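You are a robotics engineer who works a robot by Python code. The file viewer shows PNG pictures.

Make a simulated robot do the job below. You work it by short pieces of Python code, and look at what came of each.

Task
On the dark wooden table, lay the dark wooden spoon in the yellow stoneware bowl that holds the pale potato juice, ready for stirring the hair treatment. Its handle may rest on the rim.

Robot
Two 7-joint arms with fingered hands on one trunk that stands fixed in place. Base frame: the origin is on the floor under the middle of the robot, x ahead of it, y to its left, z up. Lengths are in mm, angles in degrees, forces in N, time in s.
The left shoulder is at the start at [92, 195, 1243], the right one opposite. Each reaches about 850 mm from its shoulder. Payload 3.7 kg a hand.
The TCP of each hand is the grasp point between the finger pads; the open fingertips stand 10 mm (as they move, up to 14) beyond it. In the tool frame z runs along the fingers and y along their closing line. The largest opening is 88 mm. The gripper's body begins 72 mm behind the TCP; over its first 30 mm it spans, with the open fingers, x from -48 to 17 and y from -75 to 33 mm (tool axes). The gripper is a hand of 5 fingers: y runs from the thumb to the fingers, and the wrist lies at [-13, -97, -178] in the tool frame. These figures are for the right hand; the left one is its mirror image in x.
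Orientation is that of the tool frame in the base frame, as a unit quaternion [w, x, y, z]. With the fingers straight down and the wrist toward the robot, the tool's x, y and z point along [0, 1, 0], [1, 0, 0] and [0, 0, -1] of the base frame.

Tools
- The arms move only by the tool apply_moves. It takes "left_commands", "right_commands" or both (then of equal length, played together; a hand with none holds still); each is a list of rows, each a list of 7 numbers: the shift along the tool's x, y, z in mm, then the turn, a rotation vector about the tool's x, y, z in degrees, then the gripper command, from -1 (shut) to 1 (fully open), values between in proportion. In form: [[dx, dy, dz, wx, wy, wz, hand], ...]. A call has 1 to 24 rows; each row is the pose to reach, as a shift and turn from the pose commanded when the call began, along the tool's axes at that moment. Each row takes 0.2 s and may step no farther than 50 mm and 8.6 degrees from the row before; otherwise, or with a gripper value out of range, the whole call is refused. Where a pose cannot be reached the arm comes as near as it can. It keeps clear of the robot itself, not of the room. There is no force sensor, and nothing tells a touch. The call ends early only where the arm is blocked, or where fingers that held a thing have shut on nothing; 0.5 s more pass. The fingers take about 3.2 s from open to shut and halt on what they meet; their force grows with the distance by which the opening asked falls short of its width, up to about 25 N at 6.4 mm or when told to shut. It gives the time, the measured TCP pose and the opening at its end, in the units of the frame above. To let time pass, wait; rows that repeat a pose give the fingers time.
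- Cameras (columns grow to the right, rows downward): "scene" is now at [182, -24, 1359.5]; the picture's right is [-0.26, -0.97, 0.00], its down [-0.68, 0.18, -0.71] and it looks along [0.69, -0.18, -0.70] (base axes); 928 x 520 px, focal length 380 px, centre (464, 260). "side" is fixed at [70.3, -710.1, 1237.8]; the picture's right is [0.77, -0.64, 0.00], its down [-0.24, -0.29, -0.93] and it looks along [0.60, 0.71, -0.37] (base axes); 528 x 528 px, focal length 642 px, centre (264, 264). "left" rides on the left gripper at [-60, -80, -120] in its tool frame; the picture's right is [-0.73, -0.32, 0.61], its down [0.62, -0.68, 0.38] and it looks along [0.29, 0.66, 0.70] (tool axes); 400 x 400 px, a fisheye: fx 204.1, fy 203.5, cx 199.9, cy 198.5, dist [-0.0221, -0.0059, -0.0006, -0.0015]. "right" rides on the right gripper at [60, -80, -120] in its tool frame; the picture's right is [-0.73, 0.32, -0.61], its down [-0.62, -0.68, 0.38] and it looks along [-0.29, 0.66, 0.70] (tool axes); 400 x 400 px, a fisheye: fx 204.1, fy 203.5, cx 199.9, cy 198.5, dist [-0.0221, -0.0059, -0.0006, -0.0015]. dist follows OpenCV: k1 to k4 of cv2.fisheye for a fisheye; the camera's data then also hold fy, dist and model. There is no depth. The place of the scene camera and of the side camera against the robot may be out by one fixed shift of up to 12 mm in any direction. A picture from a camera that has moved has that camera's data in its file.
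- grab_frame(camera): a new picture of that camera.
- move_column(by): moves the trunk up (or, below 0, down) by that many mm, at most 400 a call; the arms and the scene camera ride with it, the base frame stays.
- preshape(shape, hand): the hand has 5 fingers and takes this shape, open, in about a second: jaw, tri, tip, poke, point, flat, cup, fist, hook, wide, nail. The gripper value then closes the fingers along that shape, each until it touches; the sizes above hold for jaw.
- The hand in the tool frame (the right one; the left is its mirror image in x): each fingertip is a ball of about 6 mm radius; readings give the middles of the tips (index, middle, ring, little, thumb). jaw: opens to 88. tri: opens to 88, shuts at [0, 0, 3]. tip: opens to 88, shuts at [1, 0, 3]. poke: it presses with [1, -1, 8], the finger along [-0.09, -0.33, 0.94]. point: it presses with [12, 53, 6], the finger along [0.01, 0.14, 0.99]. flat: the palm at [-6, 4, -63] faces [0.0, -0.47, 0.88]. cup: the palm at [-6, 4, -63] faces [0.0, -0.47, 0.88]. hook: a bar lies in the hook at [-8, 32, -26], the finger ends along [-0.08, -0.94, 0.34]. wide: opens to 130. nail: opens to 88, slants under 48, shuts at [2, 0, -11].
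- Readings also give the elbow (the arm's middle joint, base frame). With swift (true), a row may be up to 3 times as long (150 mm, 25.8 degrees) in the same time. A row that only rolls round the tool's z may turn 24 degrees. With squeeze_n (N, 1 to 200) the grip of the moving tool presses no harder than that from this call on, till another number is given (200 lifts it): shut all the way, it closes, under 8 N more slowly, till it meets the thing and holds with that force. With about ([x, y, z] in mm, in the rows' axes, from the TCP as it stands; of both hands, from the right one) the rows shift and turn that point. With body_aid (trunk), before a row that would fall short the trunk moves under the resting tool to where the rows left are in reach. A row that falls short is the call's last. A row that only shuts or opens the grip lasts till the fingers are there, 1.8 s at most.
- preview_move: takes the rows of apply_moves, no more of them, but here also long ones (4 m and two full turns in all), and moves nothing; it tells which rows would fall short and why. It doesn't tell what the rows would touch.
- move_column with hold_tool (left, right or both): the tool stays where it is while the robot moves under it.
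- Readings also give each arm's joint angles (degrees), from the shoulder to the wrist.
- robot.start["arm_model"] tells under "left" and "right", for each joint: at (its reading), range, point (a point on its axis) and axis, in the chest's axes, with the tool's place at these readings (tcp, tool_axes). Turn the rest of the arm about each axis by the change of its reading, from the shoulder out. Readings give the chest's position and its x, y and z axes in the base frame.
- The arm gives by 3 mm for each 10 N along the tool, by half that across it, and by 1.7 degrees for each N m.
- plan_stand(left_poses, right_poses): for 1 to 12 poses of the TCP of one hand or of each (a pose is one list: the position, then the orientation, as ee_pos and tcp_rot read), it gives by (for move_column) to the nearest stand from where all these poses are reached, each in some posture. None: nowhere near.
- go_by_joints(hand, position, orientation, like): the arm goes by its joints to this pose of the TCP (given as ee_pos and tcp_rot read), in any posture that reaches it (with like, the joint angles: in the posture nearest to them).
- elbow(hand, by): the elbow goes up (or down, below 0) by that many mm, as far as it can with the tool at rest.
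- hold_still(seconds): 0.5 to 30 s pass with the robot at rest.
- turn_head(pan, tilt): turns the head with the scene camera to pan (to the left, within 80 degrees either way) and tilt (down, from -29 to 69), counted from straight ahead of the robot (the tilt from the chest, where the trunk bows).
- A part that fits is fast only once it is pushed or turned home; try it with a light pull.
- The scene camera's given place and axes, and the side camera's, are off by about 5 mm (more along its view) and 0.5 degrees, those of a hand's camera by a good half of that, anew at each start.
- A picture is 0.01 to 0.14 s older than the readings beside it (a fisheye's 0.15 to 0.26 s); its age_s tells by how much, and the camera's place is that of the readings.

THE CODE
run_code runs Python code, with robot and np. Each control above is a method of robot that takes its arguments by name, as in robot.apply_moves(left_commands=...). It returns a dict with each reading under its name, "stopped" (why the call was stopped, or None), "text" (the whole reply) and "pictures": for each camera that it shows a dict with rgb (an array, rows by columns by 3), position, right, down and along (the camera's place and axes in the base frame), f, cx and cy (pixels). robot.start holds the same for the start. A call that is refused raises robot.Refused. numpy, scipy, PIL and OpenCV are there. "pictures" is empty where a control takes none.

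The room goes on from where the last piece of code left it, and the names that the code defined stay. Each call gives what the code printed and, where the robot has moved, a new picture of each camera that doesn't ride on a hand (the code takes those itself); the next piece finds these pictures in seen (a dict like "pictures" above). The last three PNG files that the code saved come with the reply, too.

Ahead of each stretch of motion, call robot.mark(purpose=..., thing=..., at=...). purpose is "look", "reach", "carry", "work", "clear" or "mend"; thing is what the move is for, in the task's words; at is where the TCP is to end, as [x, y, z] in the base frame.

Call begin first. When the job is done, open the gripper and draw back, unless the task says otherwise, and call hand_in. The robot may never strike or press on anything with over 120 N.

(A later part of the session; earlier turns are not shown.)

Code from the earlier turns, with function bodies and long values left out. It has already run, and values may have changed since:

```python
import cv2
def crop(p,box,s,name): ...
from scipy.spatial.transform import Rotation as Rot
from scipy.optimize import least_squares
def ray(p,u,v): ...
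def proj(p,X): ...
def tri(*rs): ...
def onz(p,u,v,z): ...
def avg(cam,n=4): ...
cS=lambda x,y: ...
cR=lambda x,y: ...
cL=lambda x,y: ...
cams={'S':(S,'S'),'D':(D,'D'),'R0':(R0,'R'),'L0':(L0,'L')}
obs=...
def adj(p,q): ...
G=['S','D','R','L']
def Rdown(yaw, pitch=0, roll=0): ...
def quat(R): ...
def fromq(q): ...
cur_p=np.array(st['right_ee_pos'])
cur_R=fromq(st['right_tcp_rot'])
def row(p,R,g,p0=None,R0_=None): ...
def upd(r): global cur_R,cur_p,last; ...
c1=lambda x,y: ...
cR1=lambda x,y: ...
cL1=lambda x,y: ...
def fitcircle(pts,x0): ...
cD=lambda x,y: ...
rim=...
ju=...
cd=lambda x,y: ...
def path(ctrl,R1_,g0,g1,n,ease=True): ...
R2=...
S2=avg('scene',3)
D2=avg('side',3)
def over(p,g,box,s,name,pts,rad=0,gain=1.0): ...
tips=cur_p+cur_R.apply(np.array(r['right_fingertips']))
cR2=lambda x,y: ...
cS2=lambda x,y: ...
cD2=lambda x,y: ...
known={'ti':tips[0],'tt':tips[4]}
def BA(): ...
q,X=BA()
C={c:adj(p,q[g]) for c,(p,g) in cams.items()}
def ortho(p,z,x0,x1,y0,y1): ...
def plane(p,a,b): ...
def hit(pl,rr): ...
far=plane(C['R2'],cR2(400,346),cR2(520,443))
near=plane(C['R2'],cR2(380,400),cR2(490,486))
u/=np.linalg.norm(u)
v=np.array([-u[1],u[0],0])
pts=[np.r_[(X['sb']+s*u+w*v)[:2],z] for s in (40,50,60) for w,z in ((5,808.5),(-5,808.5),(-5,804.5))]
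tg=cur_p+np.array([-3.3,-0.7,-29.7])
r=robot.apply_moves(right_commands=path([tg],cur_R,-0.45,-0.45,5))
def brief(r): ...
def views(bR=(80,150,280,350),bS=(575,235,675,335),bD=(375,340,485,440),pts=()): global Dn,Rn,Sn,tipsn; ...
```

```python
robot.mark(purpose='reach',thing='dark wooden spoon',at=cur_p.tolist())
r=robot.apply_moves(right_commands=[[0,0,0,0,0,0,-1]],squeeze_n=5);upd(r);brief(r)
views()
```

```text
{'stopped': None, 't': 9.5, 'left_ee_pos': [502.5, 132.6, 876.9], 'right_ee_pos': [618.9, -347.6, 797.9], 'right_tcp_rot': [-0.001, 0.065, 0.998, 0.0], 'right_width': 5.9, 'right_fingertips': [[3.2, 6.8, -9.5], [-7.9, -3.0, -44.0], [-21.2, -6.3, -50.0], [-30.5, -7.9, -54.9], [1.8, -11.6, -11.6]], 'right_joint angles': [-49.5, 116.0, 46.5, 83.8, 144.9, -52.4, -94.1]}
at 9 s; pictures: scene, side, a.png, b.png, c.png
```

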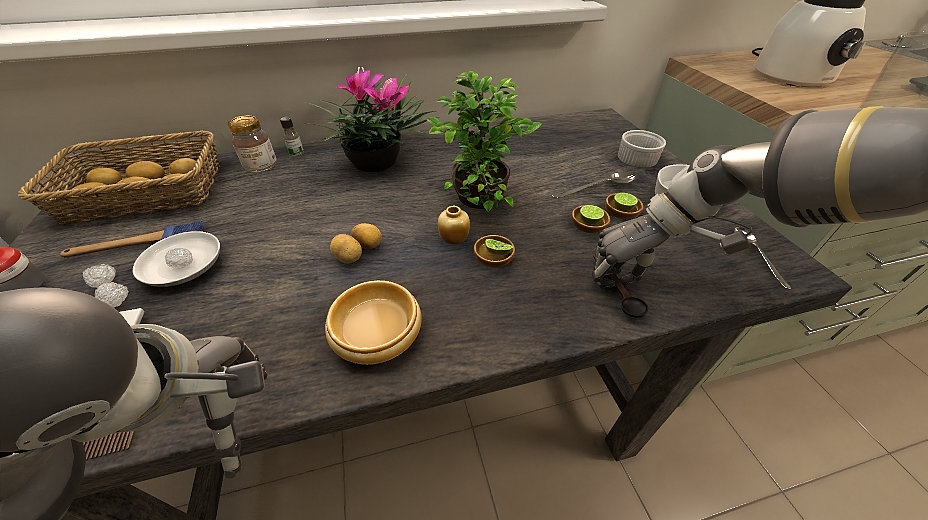

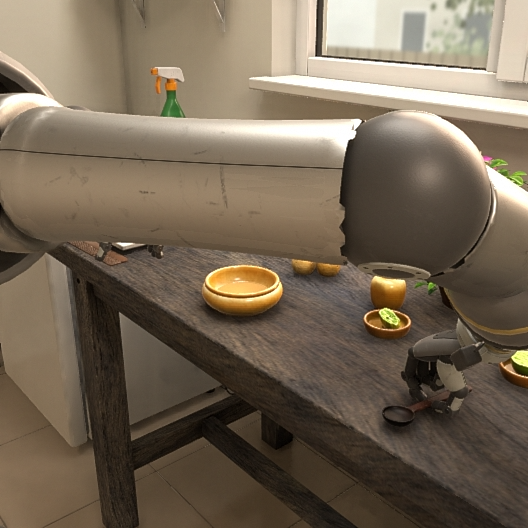

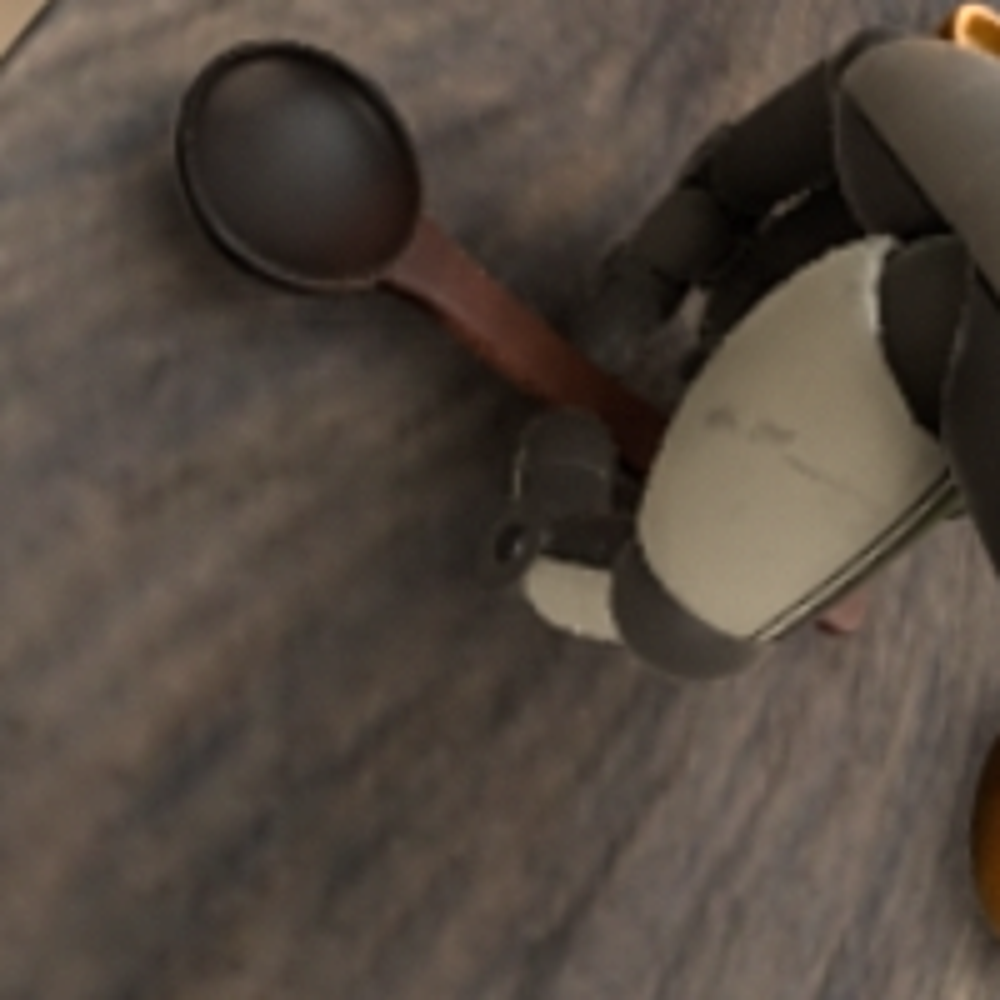

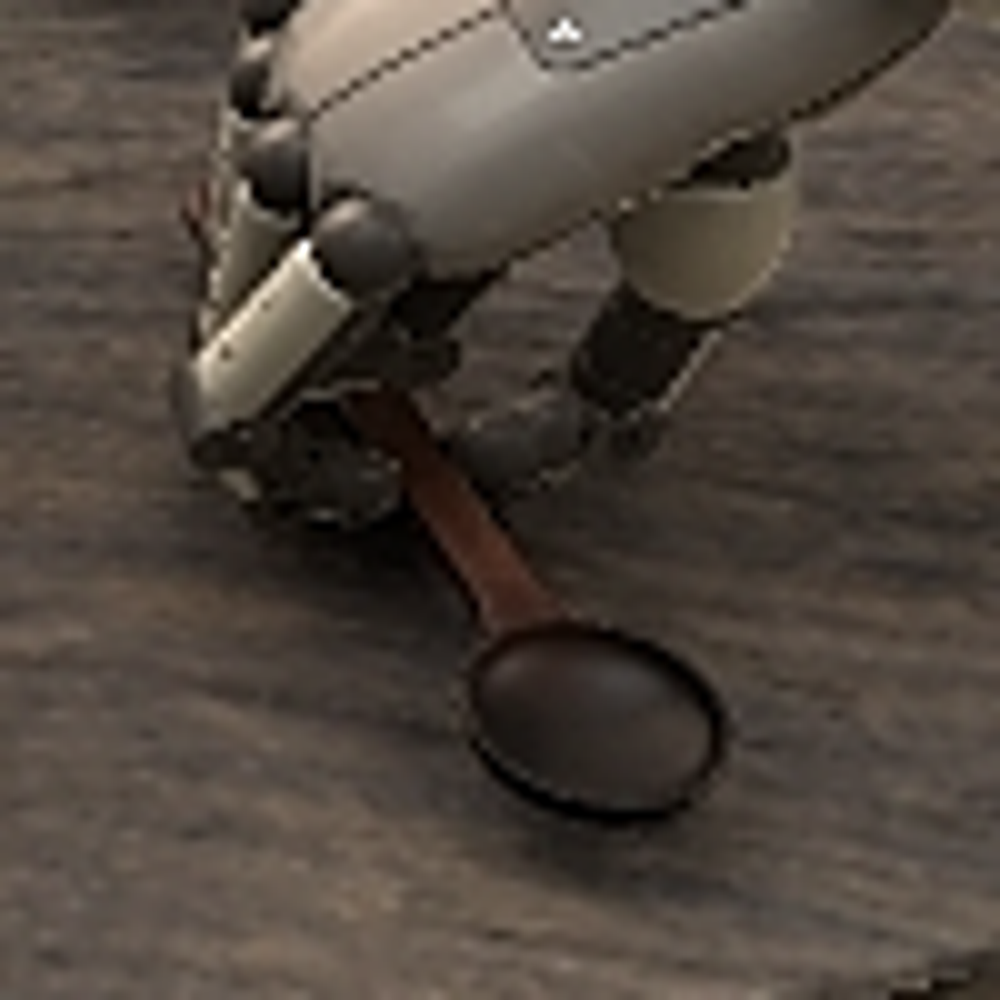

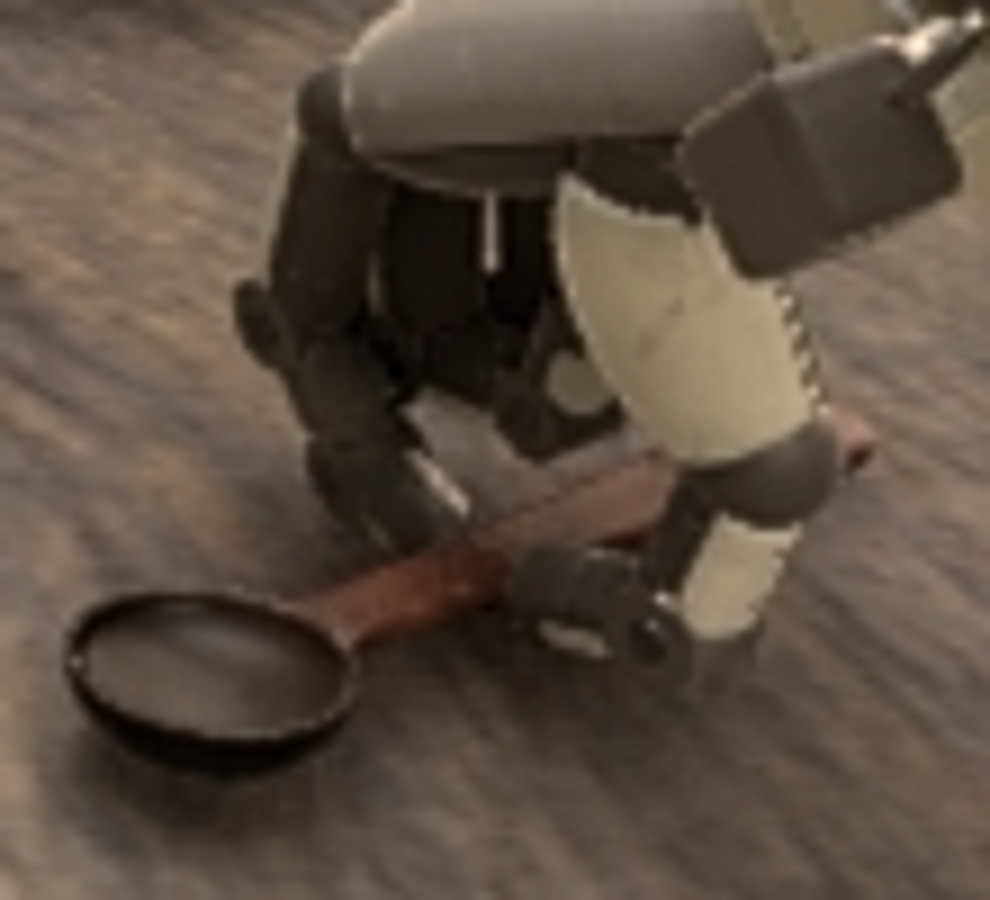

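```python
robot.mark(purpose='carry',thing='dark wooden spoon',at=(cur_p+[0,0,38]).tolist())
r=robot.apply_moves(right_commands=[[0,0,-d,0,0,0,-1] for d in (6,14,22,30,38)]);upd(r);brief(r)
views(bS=(580,215,680,315),bD=(375,315,495,435))
```

```text
{'stopped': None, 't': 10.9, 'left_ee_pos': [502.4, 132.6, 877.0], 'right_ee_pos': [618.8, -348.1, 835.2], 'right_tcp_rot': [-0.001, 0.065, 0.998, 0.0], 'right_width': 5.5, 'right_fingertips': [[3.2, 6.8, -9.5], [-7.8, -2.6, -47.6], [-20.3, -5.3, -53.5], [-31.0, -6.3, -57.7], [1.8, -11.6, -11.6]], 'right_joint angles': [-43.3, 114.0, 45.9, 86.6, 142.2, -55.7, -89.4]}
at 11 s; pictures: scene, side, a.png, b.png, c.png
```

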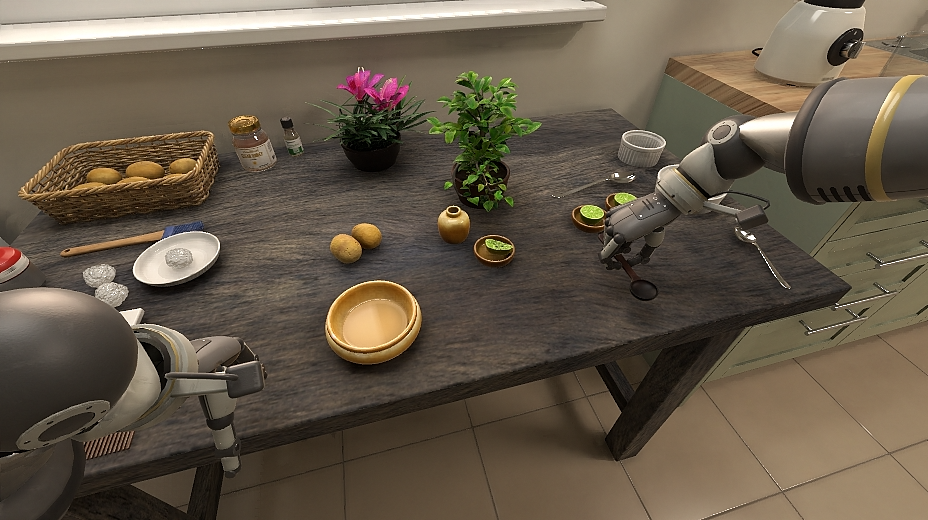

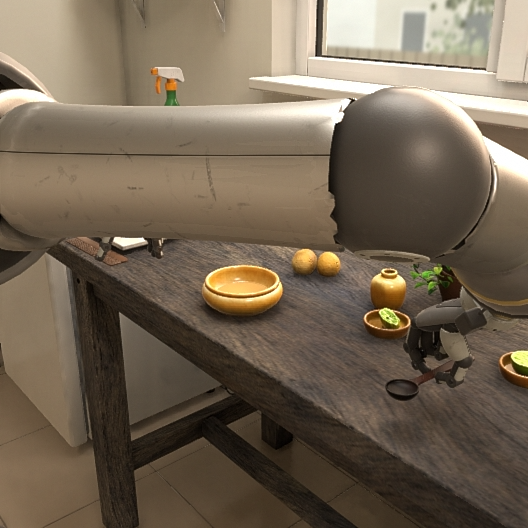

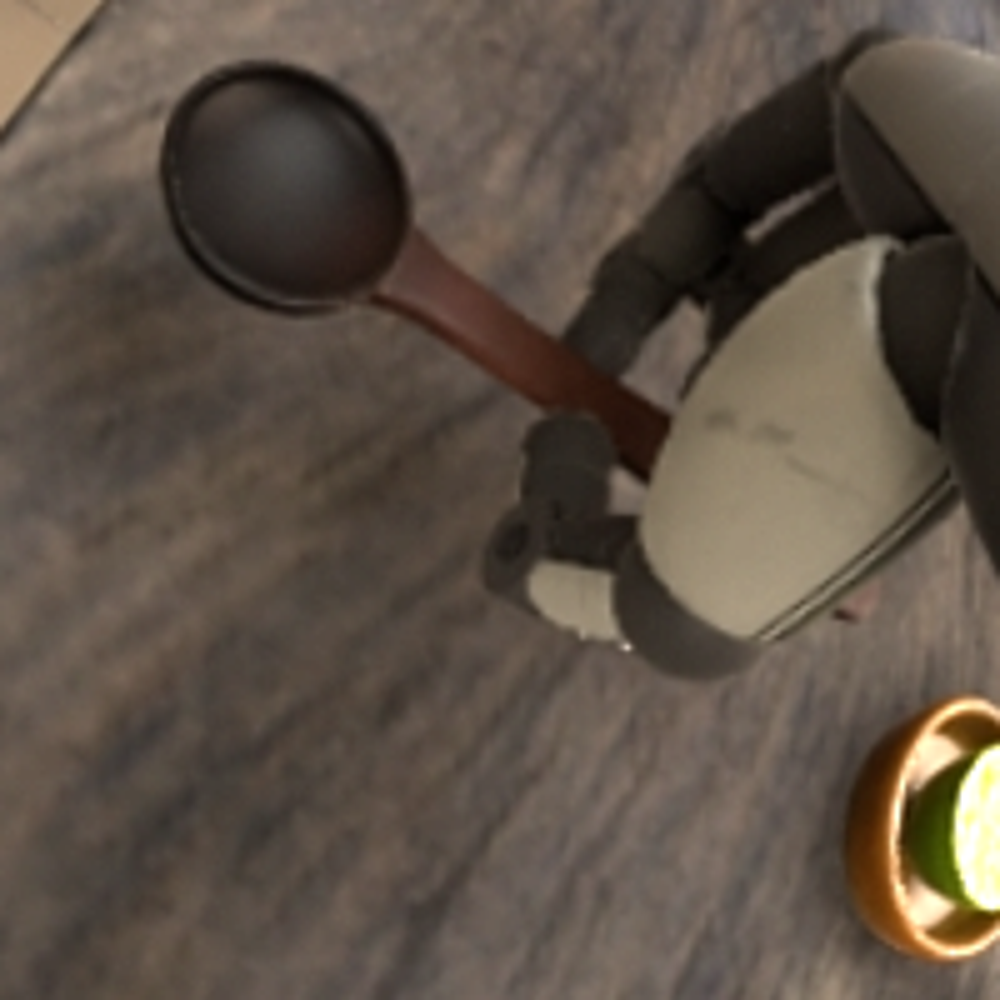

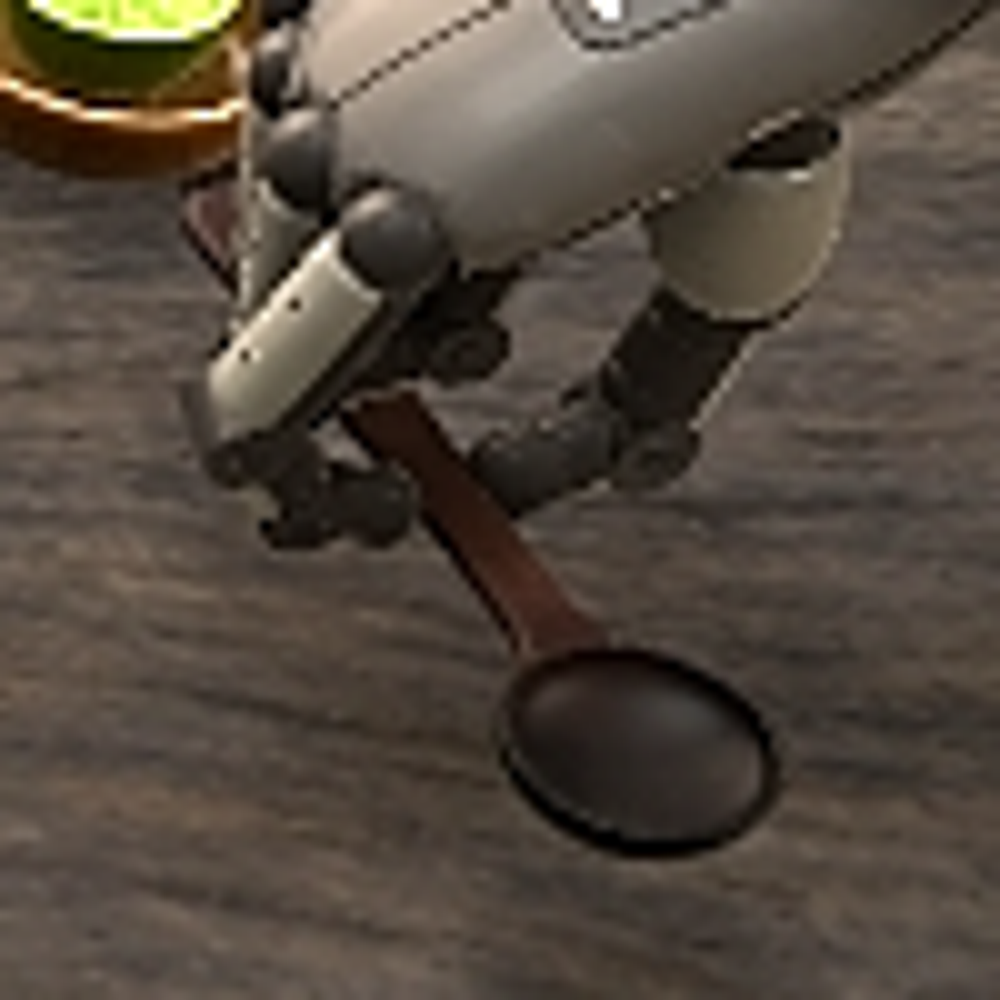

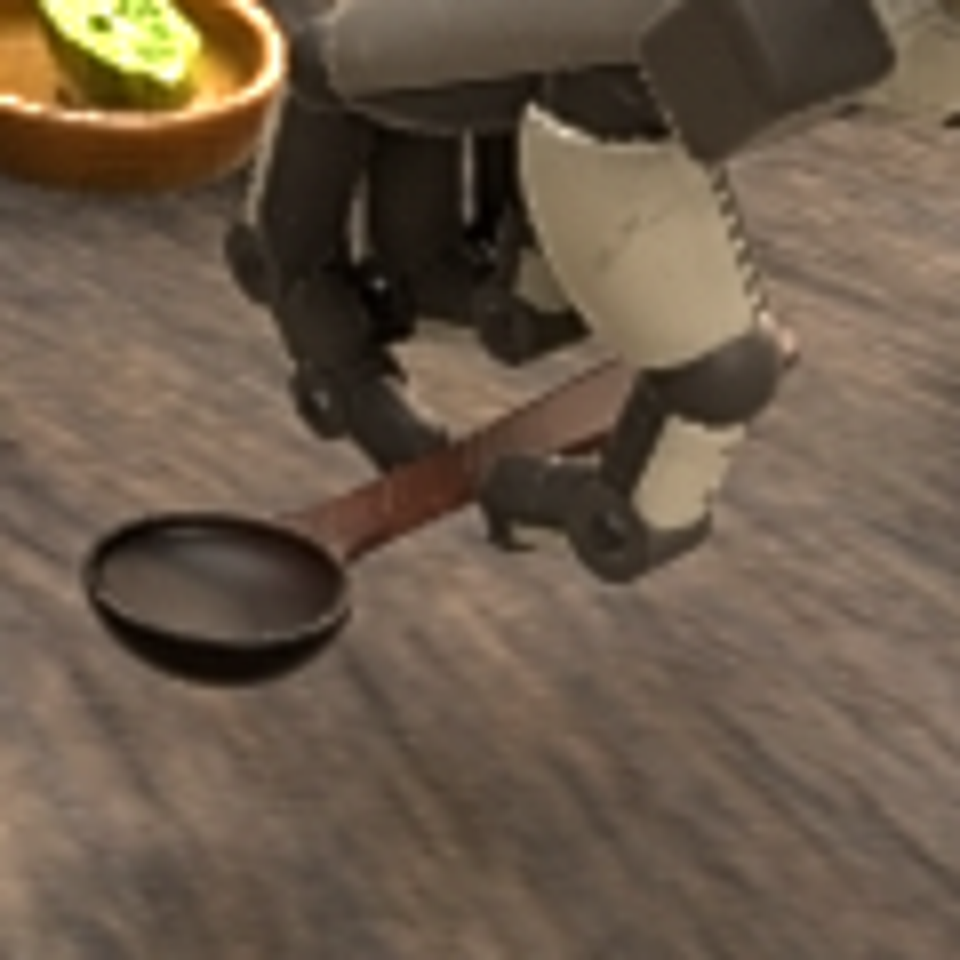

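```python
def T3(R=None,S=None,D=None,bR=(80,150,5),bS=(580,215,10),bD=(375,315,8)):
    rs=[]
    for uv,p,g,b in ((R,Rn,'R',bR),(S,Sn,'S',bS),(D,Dn,'D',bD)):
        if uv is not None: rs.append(ray(adj(p,q[g]),b[0]+uv[0]/b[2],b[1]+uv[1]/b[2]))
    W,e=tri(*rs);return W,cur_R.inv().apply(W-cur_p).round(1),e
sbm=T3((287,183),(638,750),(216,580));print('scoop',sbm)
print('neck',T3((400,272),(560,652),(322,535)))
print('thumb knuckle',T3((512,543),(655,462),(606,537)))
print('index knuckle',T3(None,(292,525),(316,402)))
B=np.array([625,9.6,841.3]);Rp=Rdown(50,-22)
ax=Rdown(50).apply([1,0,0])
hov=B+18*ax-Rp.apply(sbm[1]);hov[2]=875;print(hov)
rows=path([cur_p+[0,20,65],[hov[0],hov[1]-20,940],hov],Rp,-1,-1,17)
print(np.array([cur_p+cur_R.apply(x[:3]) for x in rows]).round())
pv=robot.preview_move(right_commands=rows);print(pv['text'])
if 'every row is in reach' in pv['text'] and abs(sbm[1][0]-53)<6:
    robot.mark(purpose='carry',thing='dark wooden spoon',at=hov.round(1).tolist())
    r=robot.apply_moves(right_commands=rows);upd(r);brief(r)
    views(bR=(40,130,290,380),bS=(310,235,450,375),bD=(185,190,325,330))
```

```text
scoop (array([ 564.3, -346.4,  846.9]), array([ 54.3,  -5.4, -11.6]), [0.5, 0.4, 0.1])
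neck (array([ 584.1, -348. ,  846.1]), array([ 34.4,  -4.4, -10.8]), [0.9, 0.7, 1.2])
thumb knuckle (array([ 609. , -377.3,  850.8]), array([  6. , -30.2, -15.6]), [0.6, 0.4, 0.4])
index knuckle (array([ 615.3, -324.6,  845.6]), array([  6.5,  22.8, -10.4]), [0.4, 0.4])
[656.57838793  -9.84821431 875.        ]
[[ 619. -346.  840.]
 [ 619. -341.  847.]
 [ 620. -332.  856.]
 [ 622. -317.  866.]
 [ 624. -295.  876.]
 [ 627. -268.  886.]
 [ 631. -234.  894.]
 [ 635. -198.  901.]
 [ 640. -160.  906.]
 [ 644. -123.  908.]
 [ 648.  -90.  908.]
 [ 651.  -63.  904.]
 [ 654.  -41.  899.]
 [ 655.  -26.  893.]
 [ 656.  -17.  886.]
 [ 657.  -12.  880.]
 [ 657.  -10.  875.]]
right hand would fall short: row 17 (row 17: joint 1, 2 at its end (1 is at the shoulder); short by 6.0 mm and 1.0 degrees; another posture of the arm reaches the last pose; with body_aid the robot looks for a place from which the rows are in reach)
right fingertips at the last pose, as now bent (base frame): [[656.0, 1.0, 883.0], [647.0, -4.0, 922.0], [653.0, -12.0, 932.0], [658.0, -18.0, 940.0], [644.0, -14.0, 885.0]]
at 11 s; pictures: scene, side
```

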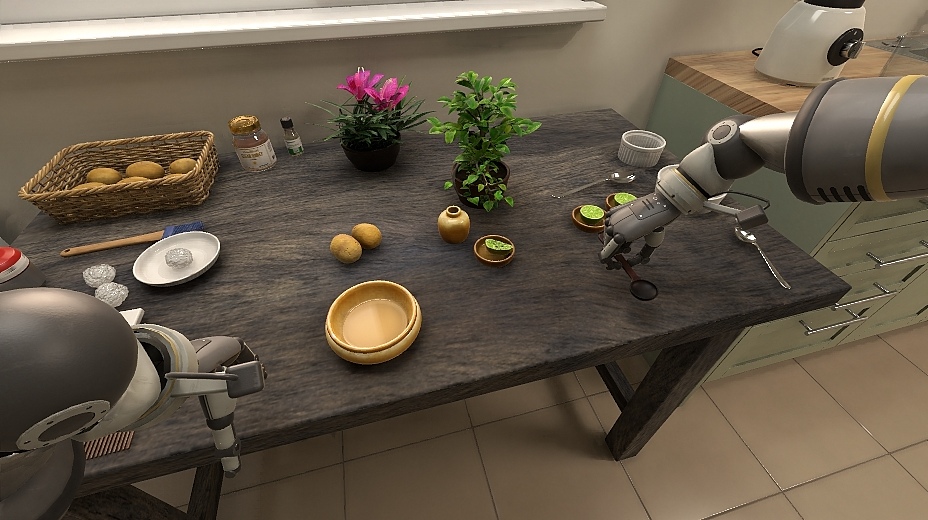

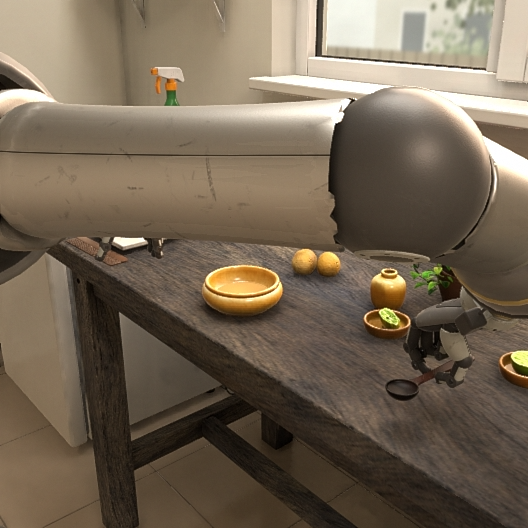

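```python
sbt=sbm[1].copy()
def plan(yaw,pitch,n=17):
    Rp=Rdown(yaw,pitch);ax=Rdown(yaw).apply([1,0,0])
    hov=B+18*ax-Rp.apply(sbt);hov[2]=875
    rows=path([cur_p+[0,20,65],[hov[0],hov[1]-20,940],hov],Rp,-1,-1,n)
    ext=[row([hov[0],hov[1],z],Rp,-1) for z in (850,820,860,900,940)]
    return rows,ext,hov,Rp
for yaw in (80,65,50,35,20,5,-10):
    for pitch in (-24,):
        rows,ext,hov,Rp=plan(yaw,pitch)
        print(yaw,pitch,robot.preview_move(right_commands=rows+ext)['text'].split('\n')[0][:260])
AM=robot.start['arm_model']['right']
def fk(j,rd=None):
    rd=last if rd is None else rd
    R=Rot.identity();t=np.zeros(3);P_=[]
    for a,p,ax_,jj in zip(AM['at'],AM['point'],AM['axis'],j):
        p=np.array(p);P_.append(R.apply(p)+t);Ri=Rot.from_rotvec(np.radians(jj-a)*np.array(ax_))
        t=R.apply(p-Ri.apply(p))+t;R=R*Ri
    Cc=np.array(rd['chest axes']).T;c0=np.array(rd['chest position'])
    return Cc@(R.apply(AM['tcp'])+t)+c0,Rot.from_matrix(Cc@R.as_matrix()@np.array(AM['tool_axes']).T),(Cc@np.array(P_).T).T+c0
a,b,c=fk(last['right_joint angles']);print(a,quat(b),c.round(),last['right_elbow'])
```

```text
80 -24 right hand would fall short: row 19 (row 19: joint 1, 2 at its end (1 is at the shoulder); short by 8.0 mm and 0.0 degrees; another posture of the arm reaches the last pose; with body_aid the robot looks for a place from which the rows are in reach)
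65 -24 right hand would fall short: row 19 (row 19: joint 1, 2 at its end (1 is at the shoulder); short by 29.0 mm and 0.0 degrees; another posture of the arm reaches the last pose; with body_aid the robot looks for a place from which the rows are in reach)
50 -24 right hand would fall short: row 16, 17, 18, 19, 20, 21, 22 (row 16: joint 1, 2 at its end (1 is at the shoulder); short by 5.0 mm and 1.0 degrees; another posture of the arm reaches the last pose; with body_aid the robot looks for a place from which the rows 
35 -24 right hand would fall short: row 15, 16, 17, 18, 19, 20, 21, 22 (row 15: joint 1, 2 at its end (1 is at the shoulder); short by 10.0 mm and 2.0 degrees; another posture of the arm reaches the last pose; with body_aid the robot looks for a place from which the 
20 -24 right hand would fall short: row 14, 15, 16, 17, 18, 19, 20, 21, 22 (row 14: joint 1, 2 at its end (1 is at the shoulder); short by 11.0 mm and 3.0 degrees; another posture of the arm reaches the last pose; with body_aid the robot looks for a place from which 
5 -24 right hand would fall short: row 13, 14, 15, 16, 17, 18, 19, 20, 21, 22 (row 13: joint 1, 2 at its end (1 is at the shoulder); short by 9.0 mm and 2.0 degrees; another posture of the arm reaches the last pose; with body_aid the robot looks for a place from whi
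-10 -24 right hand would fall short: row 13, 14, 15, 16, 17, 18, 19, 20, 21, 22 (row 13: joint 1, 2 at its end (1 is at the shoulder); short by 21.0 mm and 6.0 degrees; another posture of the arm reaches the last pose; with body_aid the robot looks for a place from wh
[ 618.00072953 -346.07526606  834.77656271] [np.float64(-0.0007727637910514404), np.float64(0.06430862620992808), np.float64(0.9979297465391751), np.float64(0.0001562157886833895)] [[ 189. -124. 1116.]
 [ 189. -194. 1116.]
 [ 228. -285. 1129.]
 [ 343. -489. 1145.]
 [ 438. -493. 1106.]
 [ 618. -444. 1012.]
 [ 623. -411.  969.]] [341.2, -490.0, 1145.9]
at 11 s; pictures: scene, side
```

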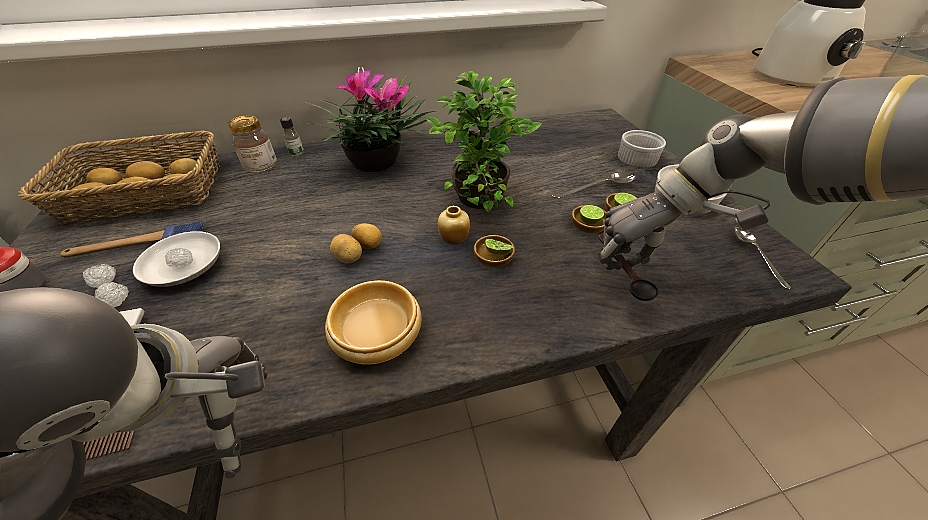

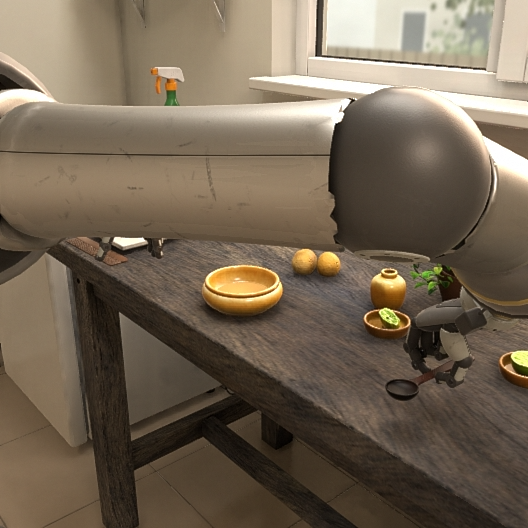

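```python
from scipy.optimize import minimize
lo,hi=np.array(AM['range']).T
def margin(p,R,j0):
    def eq(x):
        a,b,_=fk(x[:7]);return np.r_[(a-p)/10,(R.inv()*b).as_rotvec(degrees=True)]
    s=minimize(lambda x:-x[7],np.r_[j0,0],constraints=[{'type':'eq','fun':eq},{'type':'ineq','fun':lambda x:np.r_[x[:7]-lo-x[7],hi-x[:7]-x[7]]}],method='SLSQP',options={'maxiter':150})
    return s.x.round(),fk(s.x[:7])[2][3].round()
for yaw in (82,90,100,110):
    for pitch in (-18,-23):
        rows,ext,hov,Rp=plan(yaw,pitch)
        print(yaw,pitch,robot.preview_move(right_commands=rows+ext)['text'].split('\n')[0][:150],*margin(np.r_[hov[:2],824],Rp,[-60,140,60,90,140,-50,-90]))
```

```text
82 -18 right hand would fall short: row 19 (row 19: joint 1, 2 at its end (1 is at the shoulder); short by 20.0 mm and 0.0 degrees; another posture of the ar [-37. 167.  34. 102. 184.   4. -95. -20.] [ 498. -254. 1228.]
82 -23 right hand would fall short: row 19 (row 19: joint 1, 2 at its end (1 is at the shoulder); short by 8.0 mm and 0.0 degrees; another posture of the arm [-38. 166.  34. 105. 183.  11. -98. -19.] [ 498. -256. 1227.]
90 -18 right hand would fall short: row 19 (row 19: joint 1, 2 at its end (1 is at the shoulder); short by 31.0 mm and 0.0 degrees; another posture of the ar [-67. 148.  76.  99.  81. -34. -26.  -1.] [ 485. -346. 1082.]
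90 -23 right hand would fall short: row 19 (row 19: joint 1, 2 at its end (1 is at the shoulder); short by 11.0 mm and 0.0 degrees; another posture of the ar [ -39.  164.   36.  103.  181.    4. -104.  -17.] [ 500. -267. 1217.]
100 -18 right hand would fall short: row 16, 17, 18, 19, 20, 21, 22 (row 16: joint 1, 2 at its end (1 is at the shoulder); short by 4.0 mm and 0.0 degrees; an [-68. 149.  78.  96.  96. -36. -48.  -2.] [ 487. -340. 1077.]
100 -23 right hand would fall short: row 19 (row 19: joint 1, 2 at its end (1 is at the shoulder); short by 30.0 mm and 0.0 degrees; another posture of the ar [-67. 148.  76.  99.  88. -31. -43.  -1.] [ 485. -347. 1082.]
110 -18 right hand would fall short: row 15, 16, 17, 18, 19, 20, 21, 22 (row 15: joint 1, 2 at its end (1 is at the shoulder); short by 11.0 mm and 1.0 degree [-70. 151.  81.  91. 106. -42. -66.  -4.] [ 490. -332. 1069.]
110 -23 right hand would fall short: row 17, 18, 19, 20, 21 (row 17: joint 1, 2 at its end (1 is at the shoulder); short by 6.0 mm and 1.0 degrees; another po [-68. 149.  77.  95. 103. -35. -65.  -2.] [ 487. -340. 1077.]
at 11 s; pictures: scene, side
```

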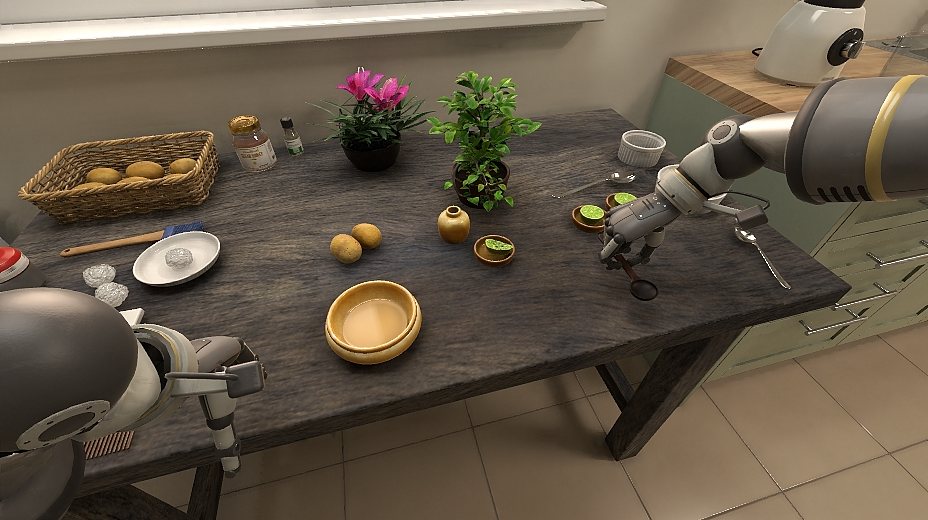

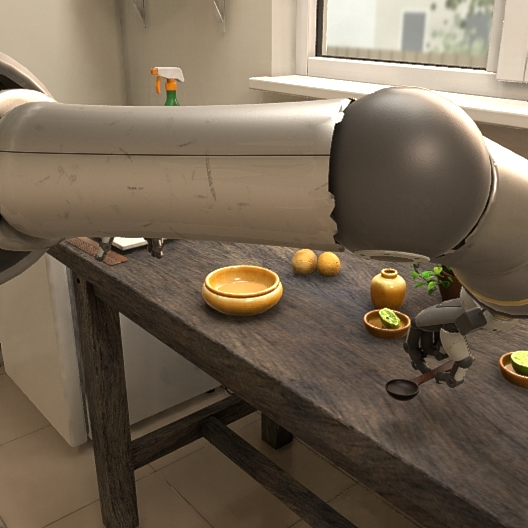

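```python
def plan(yaw,pitch,roll=0,d=19,n=17,zl=826):
    Rp=Rdown(yaw,pitch,roll);ax=Rp.apply(sbt-np.array([2.5,-2.4,-10.5]));ax[2]=0;ax/=np.linalg.norm(ax)
    hov=B+d*ax-Rp.apply(sbt);hov[2]=880
    rows=path([cur_p+[0,20,65],[hov[0],hov[1]-20,945],hov],Rp,-1,-1,n)
    ext=[row([hov[0],hov[1],z],Rp,-1) for z in (860,845,835,zl,860,900,940)]
    return rows,ext,hov,Rp
for yaw in (76,83,90):
    for pitch in (-27,-32,-36):
        rows,ext,hov,Rp=plan(yaw,pitch)
        print(yaw,pitch,robot.preview_move(right_commands=rows+ext)['text'].split('\n')[0][:130],*margin(np.r_[hov[:2],830],Rp,[-65,146,76,99,81,-34,-26]))
```

```text
76 -27 every row is in reach [-66. 147.  73. 110.  43. -40.  15.   0.] [ 482. -353. 1087.]
76 -32 every row is in reach [-66. 147.  72. 112.  33. -43.  21.   0.] [ 482. -352. 1085.]
76 -36 right hand would fall short: row 21 (row 21: joint 1, 2 at its end (1 is at the shoulder); short by 9.0 mm and 0.0 degrees; anothe [-66. 147.  71. 114.  26. -45.  24.  -0.] [ 483. -351. 1083.]
83 -27 every row is in reach [-65. 146.  73. 108.  50. -35.   3.   1.] [ 481. -355. 1089.]
83 -32 every row is in reach [-65. 146.  71. 111.  39. -36.  11.   1.] [ 480. -356. 1089.]
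83 -36 every row is in reach [-65. 146.  70. 113.  30. -38.  16.   1.] [ 480. -356. 1088.]
90 -27 every row is in reach [-65. 146.  73. 106.  61. -31. -11.   1.] [ 481. -355. 1089.]
90 -32 every row is in reach [-65. 146.  71. 109.  48. -30.  -2.   1.] [ 479. -358. 1091.]
90 -36 every row is in reach [-64. 145.  69. 111.  37. -31.   6.   2.] [ 479. -359. 1091.]
at 11 s; pictures: scene, side
```

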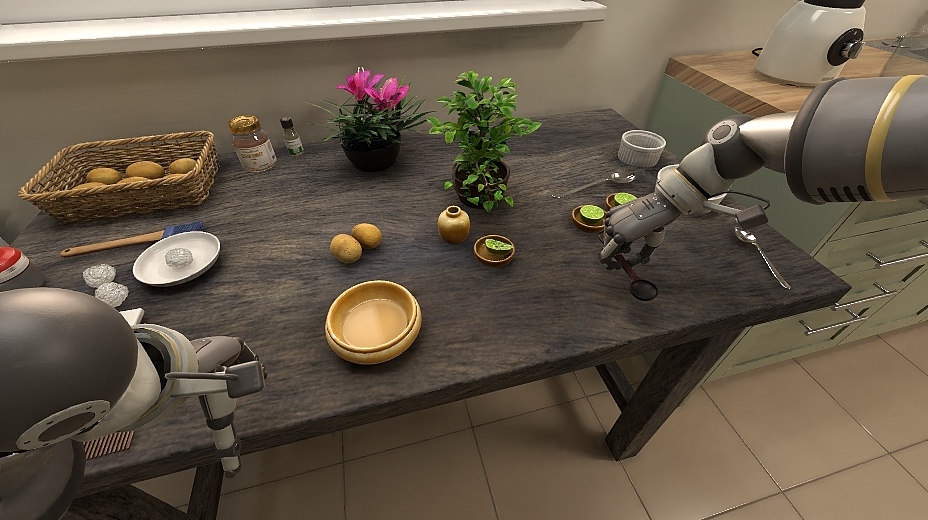

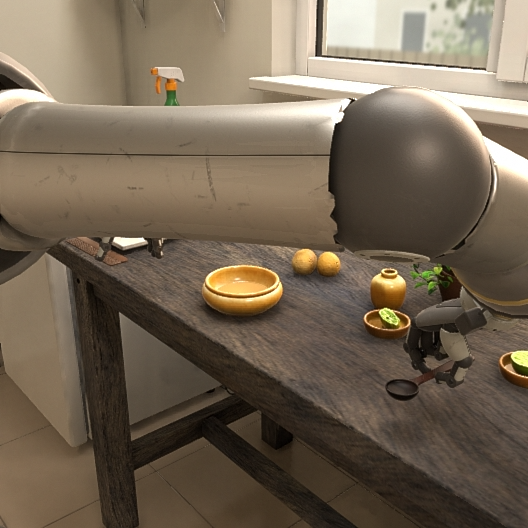

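```python
for yaw,pitch,roll in ((85,-28,0),(85,-28,5),(85,-28,-5),(83,-29,0),(87,-30,0)):
    for zl in (822,815):
        rows,ext,hov,Rp=plan(yaw,pitch,roll,zl=zl)
        print(yaw,pitch,roll,zl,robot.preview_move(right_commands=rows+ext)['text'].split('\n')[0][:130])
    print(hov.round(1),*margin(np.r_[hov[:2],830],Rp,[-65,146,76,99,81,-34,-26]))
```

```text
85 -28 0 822 every row is in reach
85 -28 0 815 every row is in reach
[659.7  10.8 880. ] [-65. 146.  73. 108.  51. -34.   1.   1.] [ 481. -356. 1089.]
85 -28 5 822 right hand would fall short: row 19, 20, 21 (row 19: joint 1, 2 at its end (1 is at the shoulder); short by 8.0 mm and 0.0 degrees
85 -28 5 815 right hand would fall short: row 19, 20, 21 (row 19: joint 1, 2 at its end (1 is at the shoulder); short by 8.0 mm and 0.0 degrees
[659.8   9.8 880. ] [-67. 148.  76. 108.  51. -42.   1.  -1.] [ 484. -347. 1082.]
85 -28 -5 822 every row is in reach
85 -28 -5 815 every row is in reach
[659.5  11.7 880. ] [-64. 145.  69. 108.  50. -26.   1.   2.] [ 477. -363. 1095.]
83 -29 0 822 every row is in reach
83 -29 0 815 every row is in reach
[659.4   9.6 880. ] [-65. 146.  72. 109.  46. -35.   6.   1.] [ 481. -355. 1089.]
87 -30 0 822 every row is in reach
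87 -30 0 815 every row is in reach
[659.  12. 880.] [-65. 146.  72. 109.  48. -32.   1.   1.] [ 480. -357. 1090.]
at 11 s; pictures: scene, side
```

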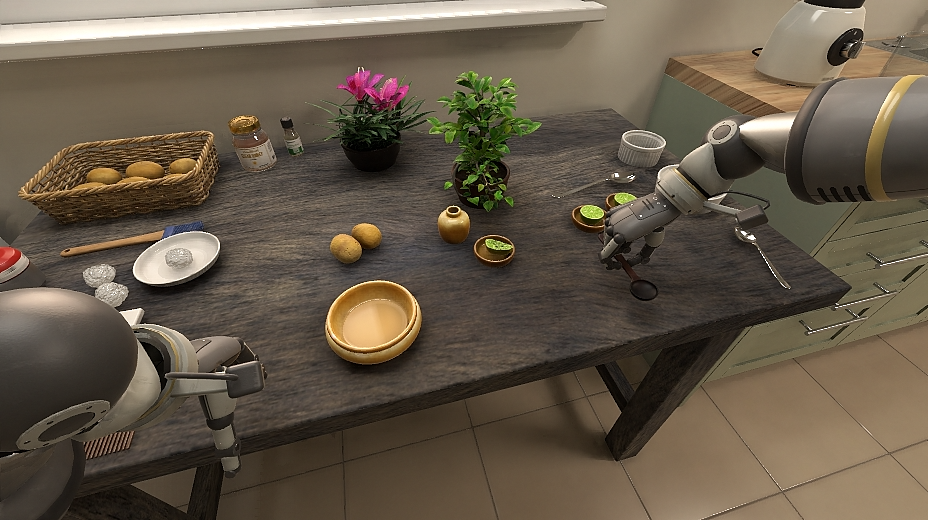

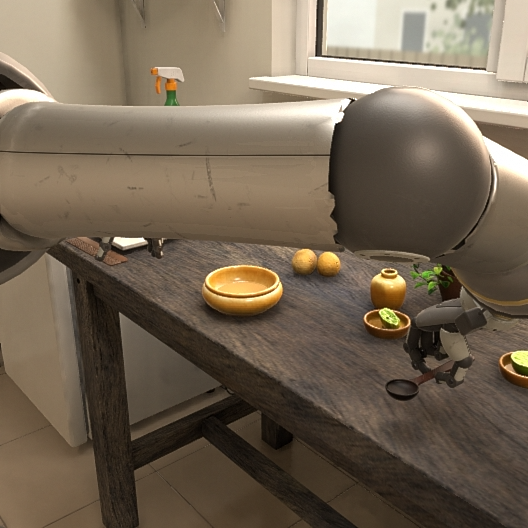

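```python
rows,ext,hov,Rp=plan(85,-28,0,n=17)
robot.mark(purpose='carry',thing='dark wooden spoon',at=hov.round(1).tolist())
r=robot.apply_moves(right_commands=rows);upd(r);brief(r);print(r['right_elbow'],r['chest position'],quat(Rp))
views(bR=(40,110,290,360),bS=(310,235,450,375),bD=(185,190,325,330))
```

```text
{'stopped': None, 't': 14.8, 'left_ee_pos': [502.8, 132.6, 876.4], 'right_ee_pos': [659.8, 12.1, 880.1], 'right_tcp_rot': [0.242, 0.043, 0.969, -0.011], 'right_width': 5.9, 'right_fingertips': [[3.2, 6.8, -9.5], [-7.8, -2.6, -47.6], [-21.6, -4.2, -54.1], [-31.0, -6.3, -57.7], [1.7, -13.5, -13.1]], 'right_joint angles': [-54.8, 146.6, 68.3, 111.0, 57.0, -32.8, 3.4]}
[481.7, -355.0, 1138.8] [172.0, 1.3, 1125.9] [np.float64(0.24169163956055992), np.float64(0.04232370514336271), np.float64(0.9693722197445114), np.float64(-0.010552484876318277)]
at 15 s; pictures: scene, side, a.png, b.png, c.png
```

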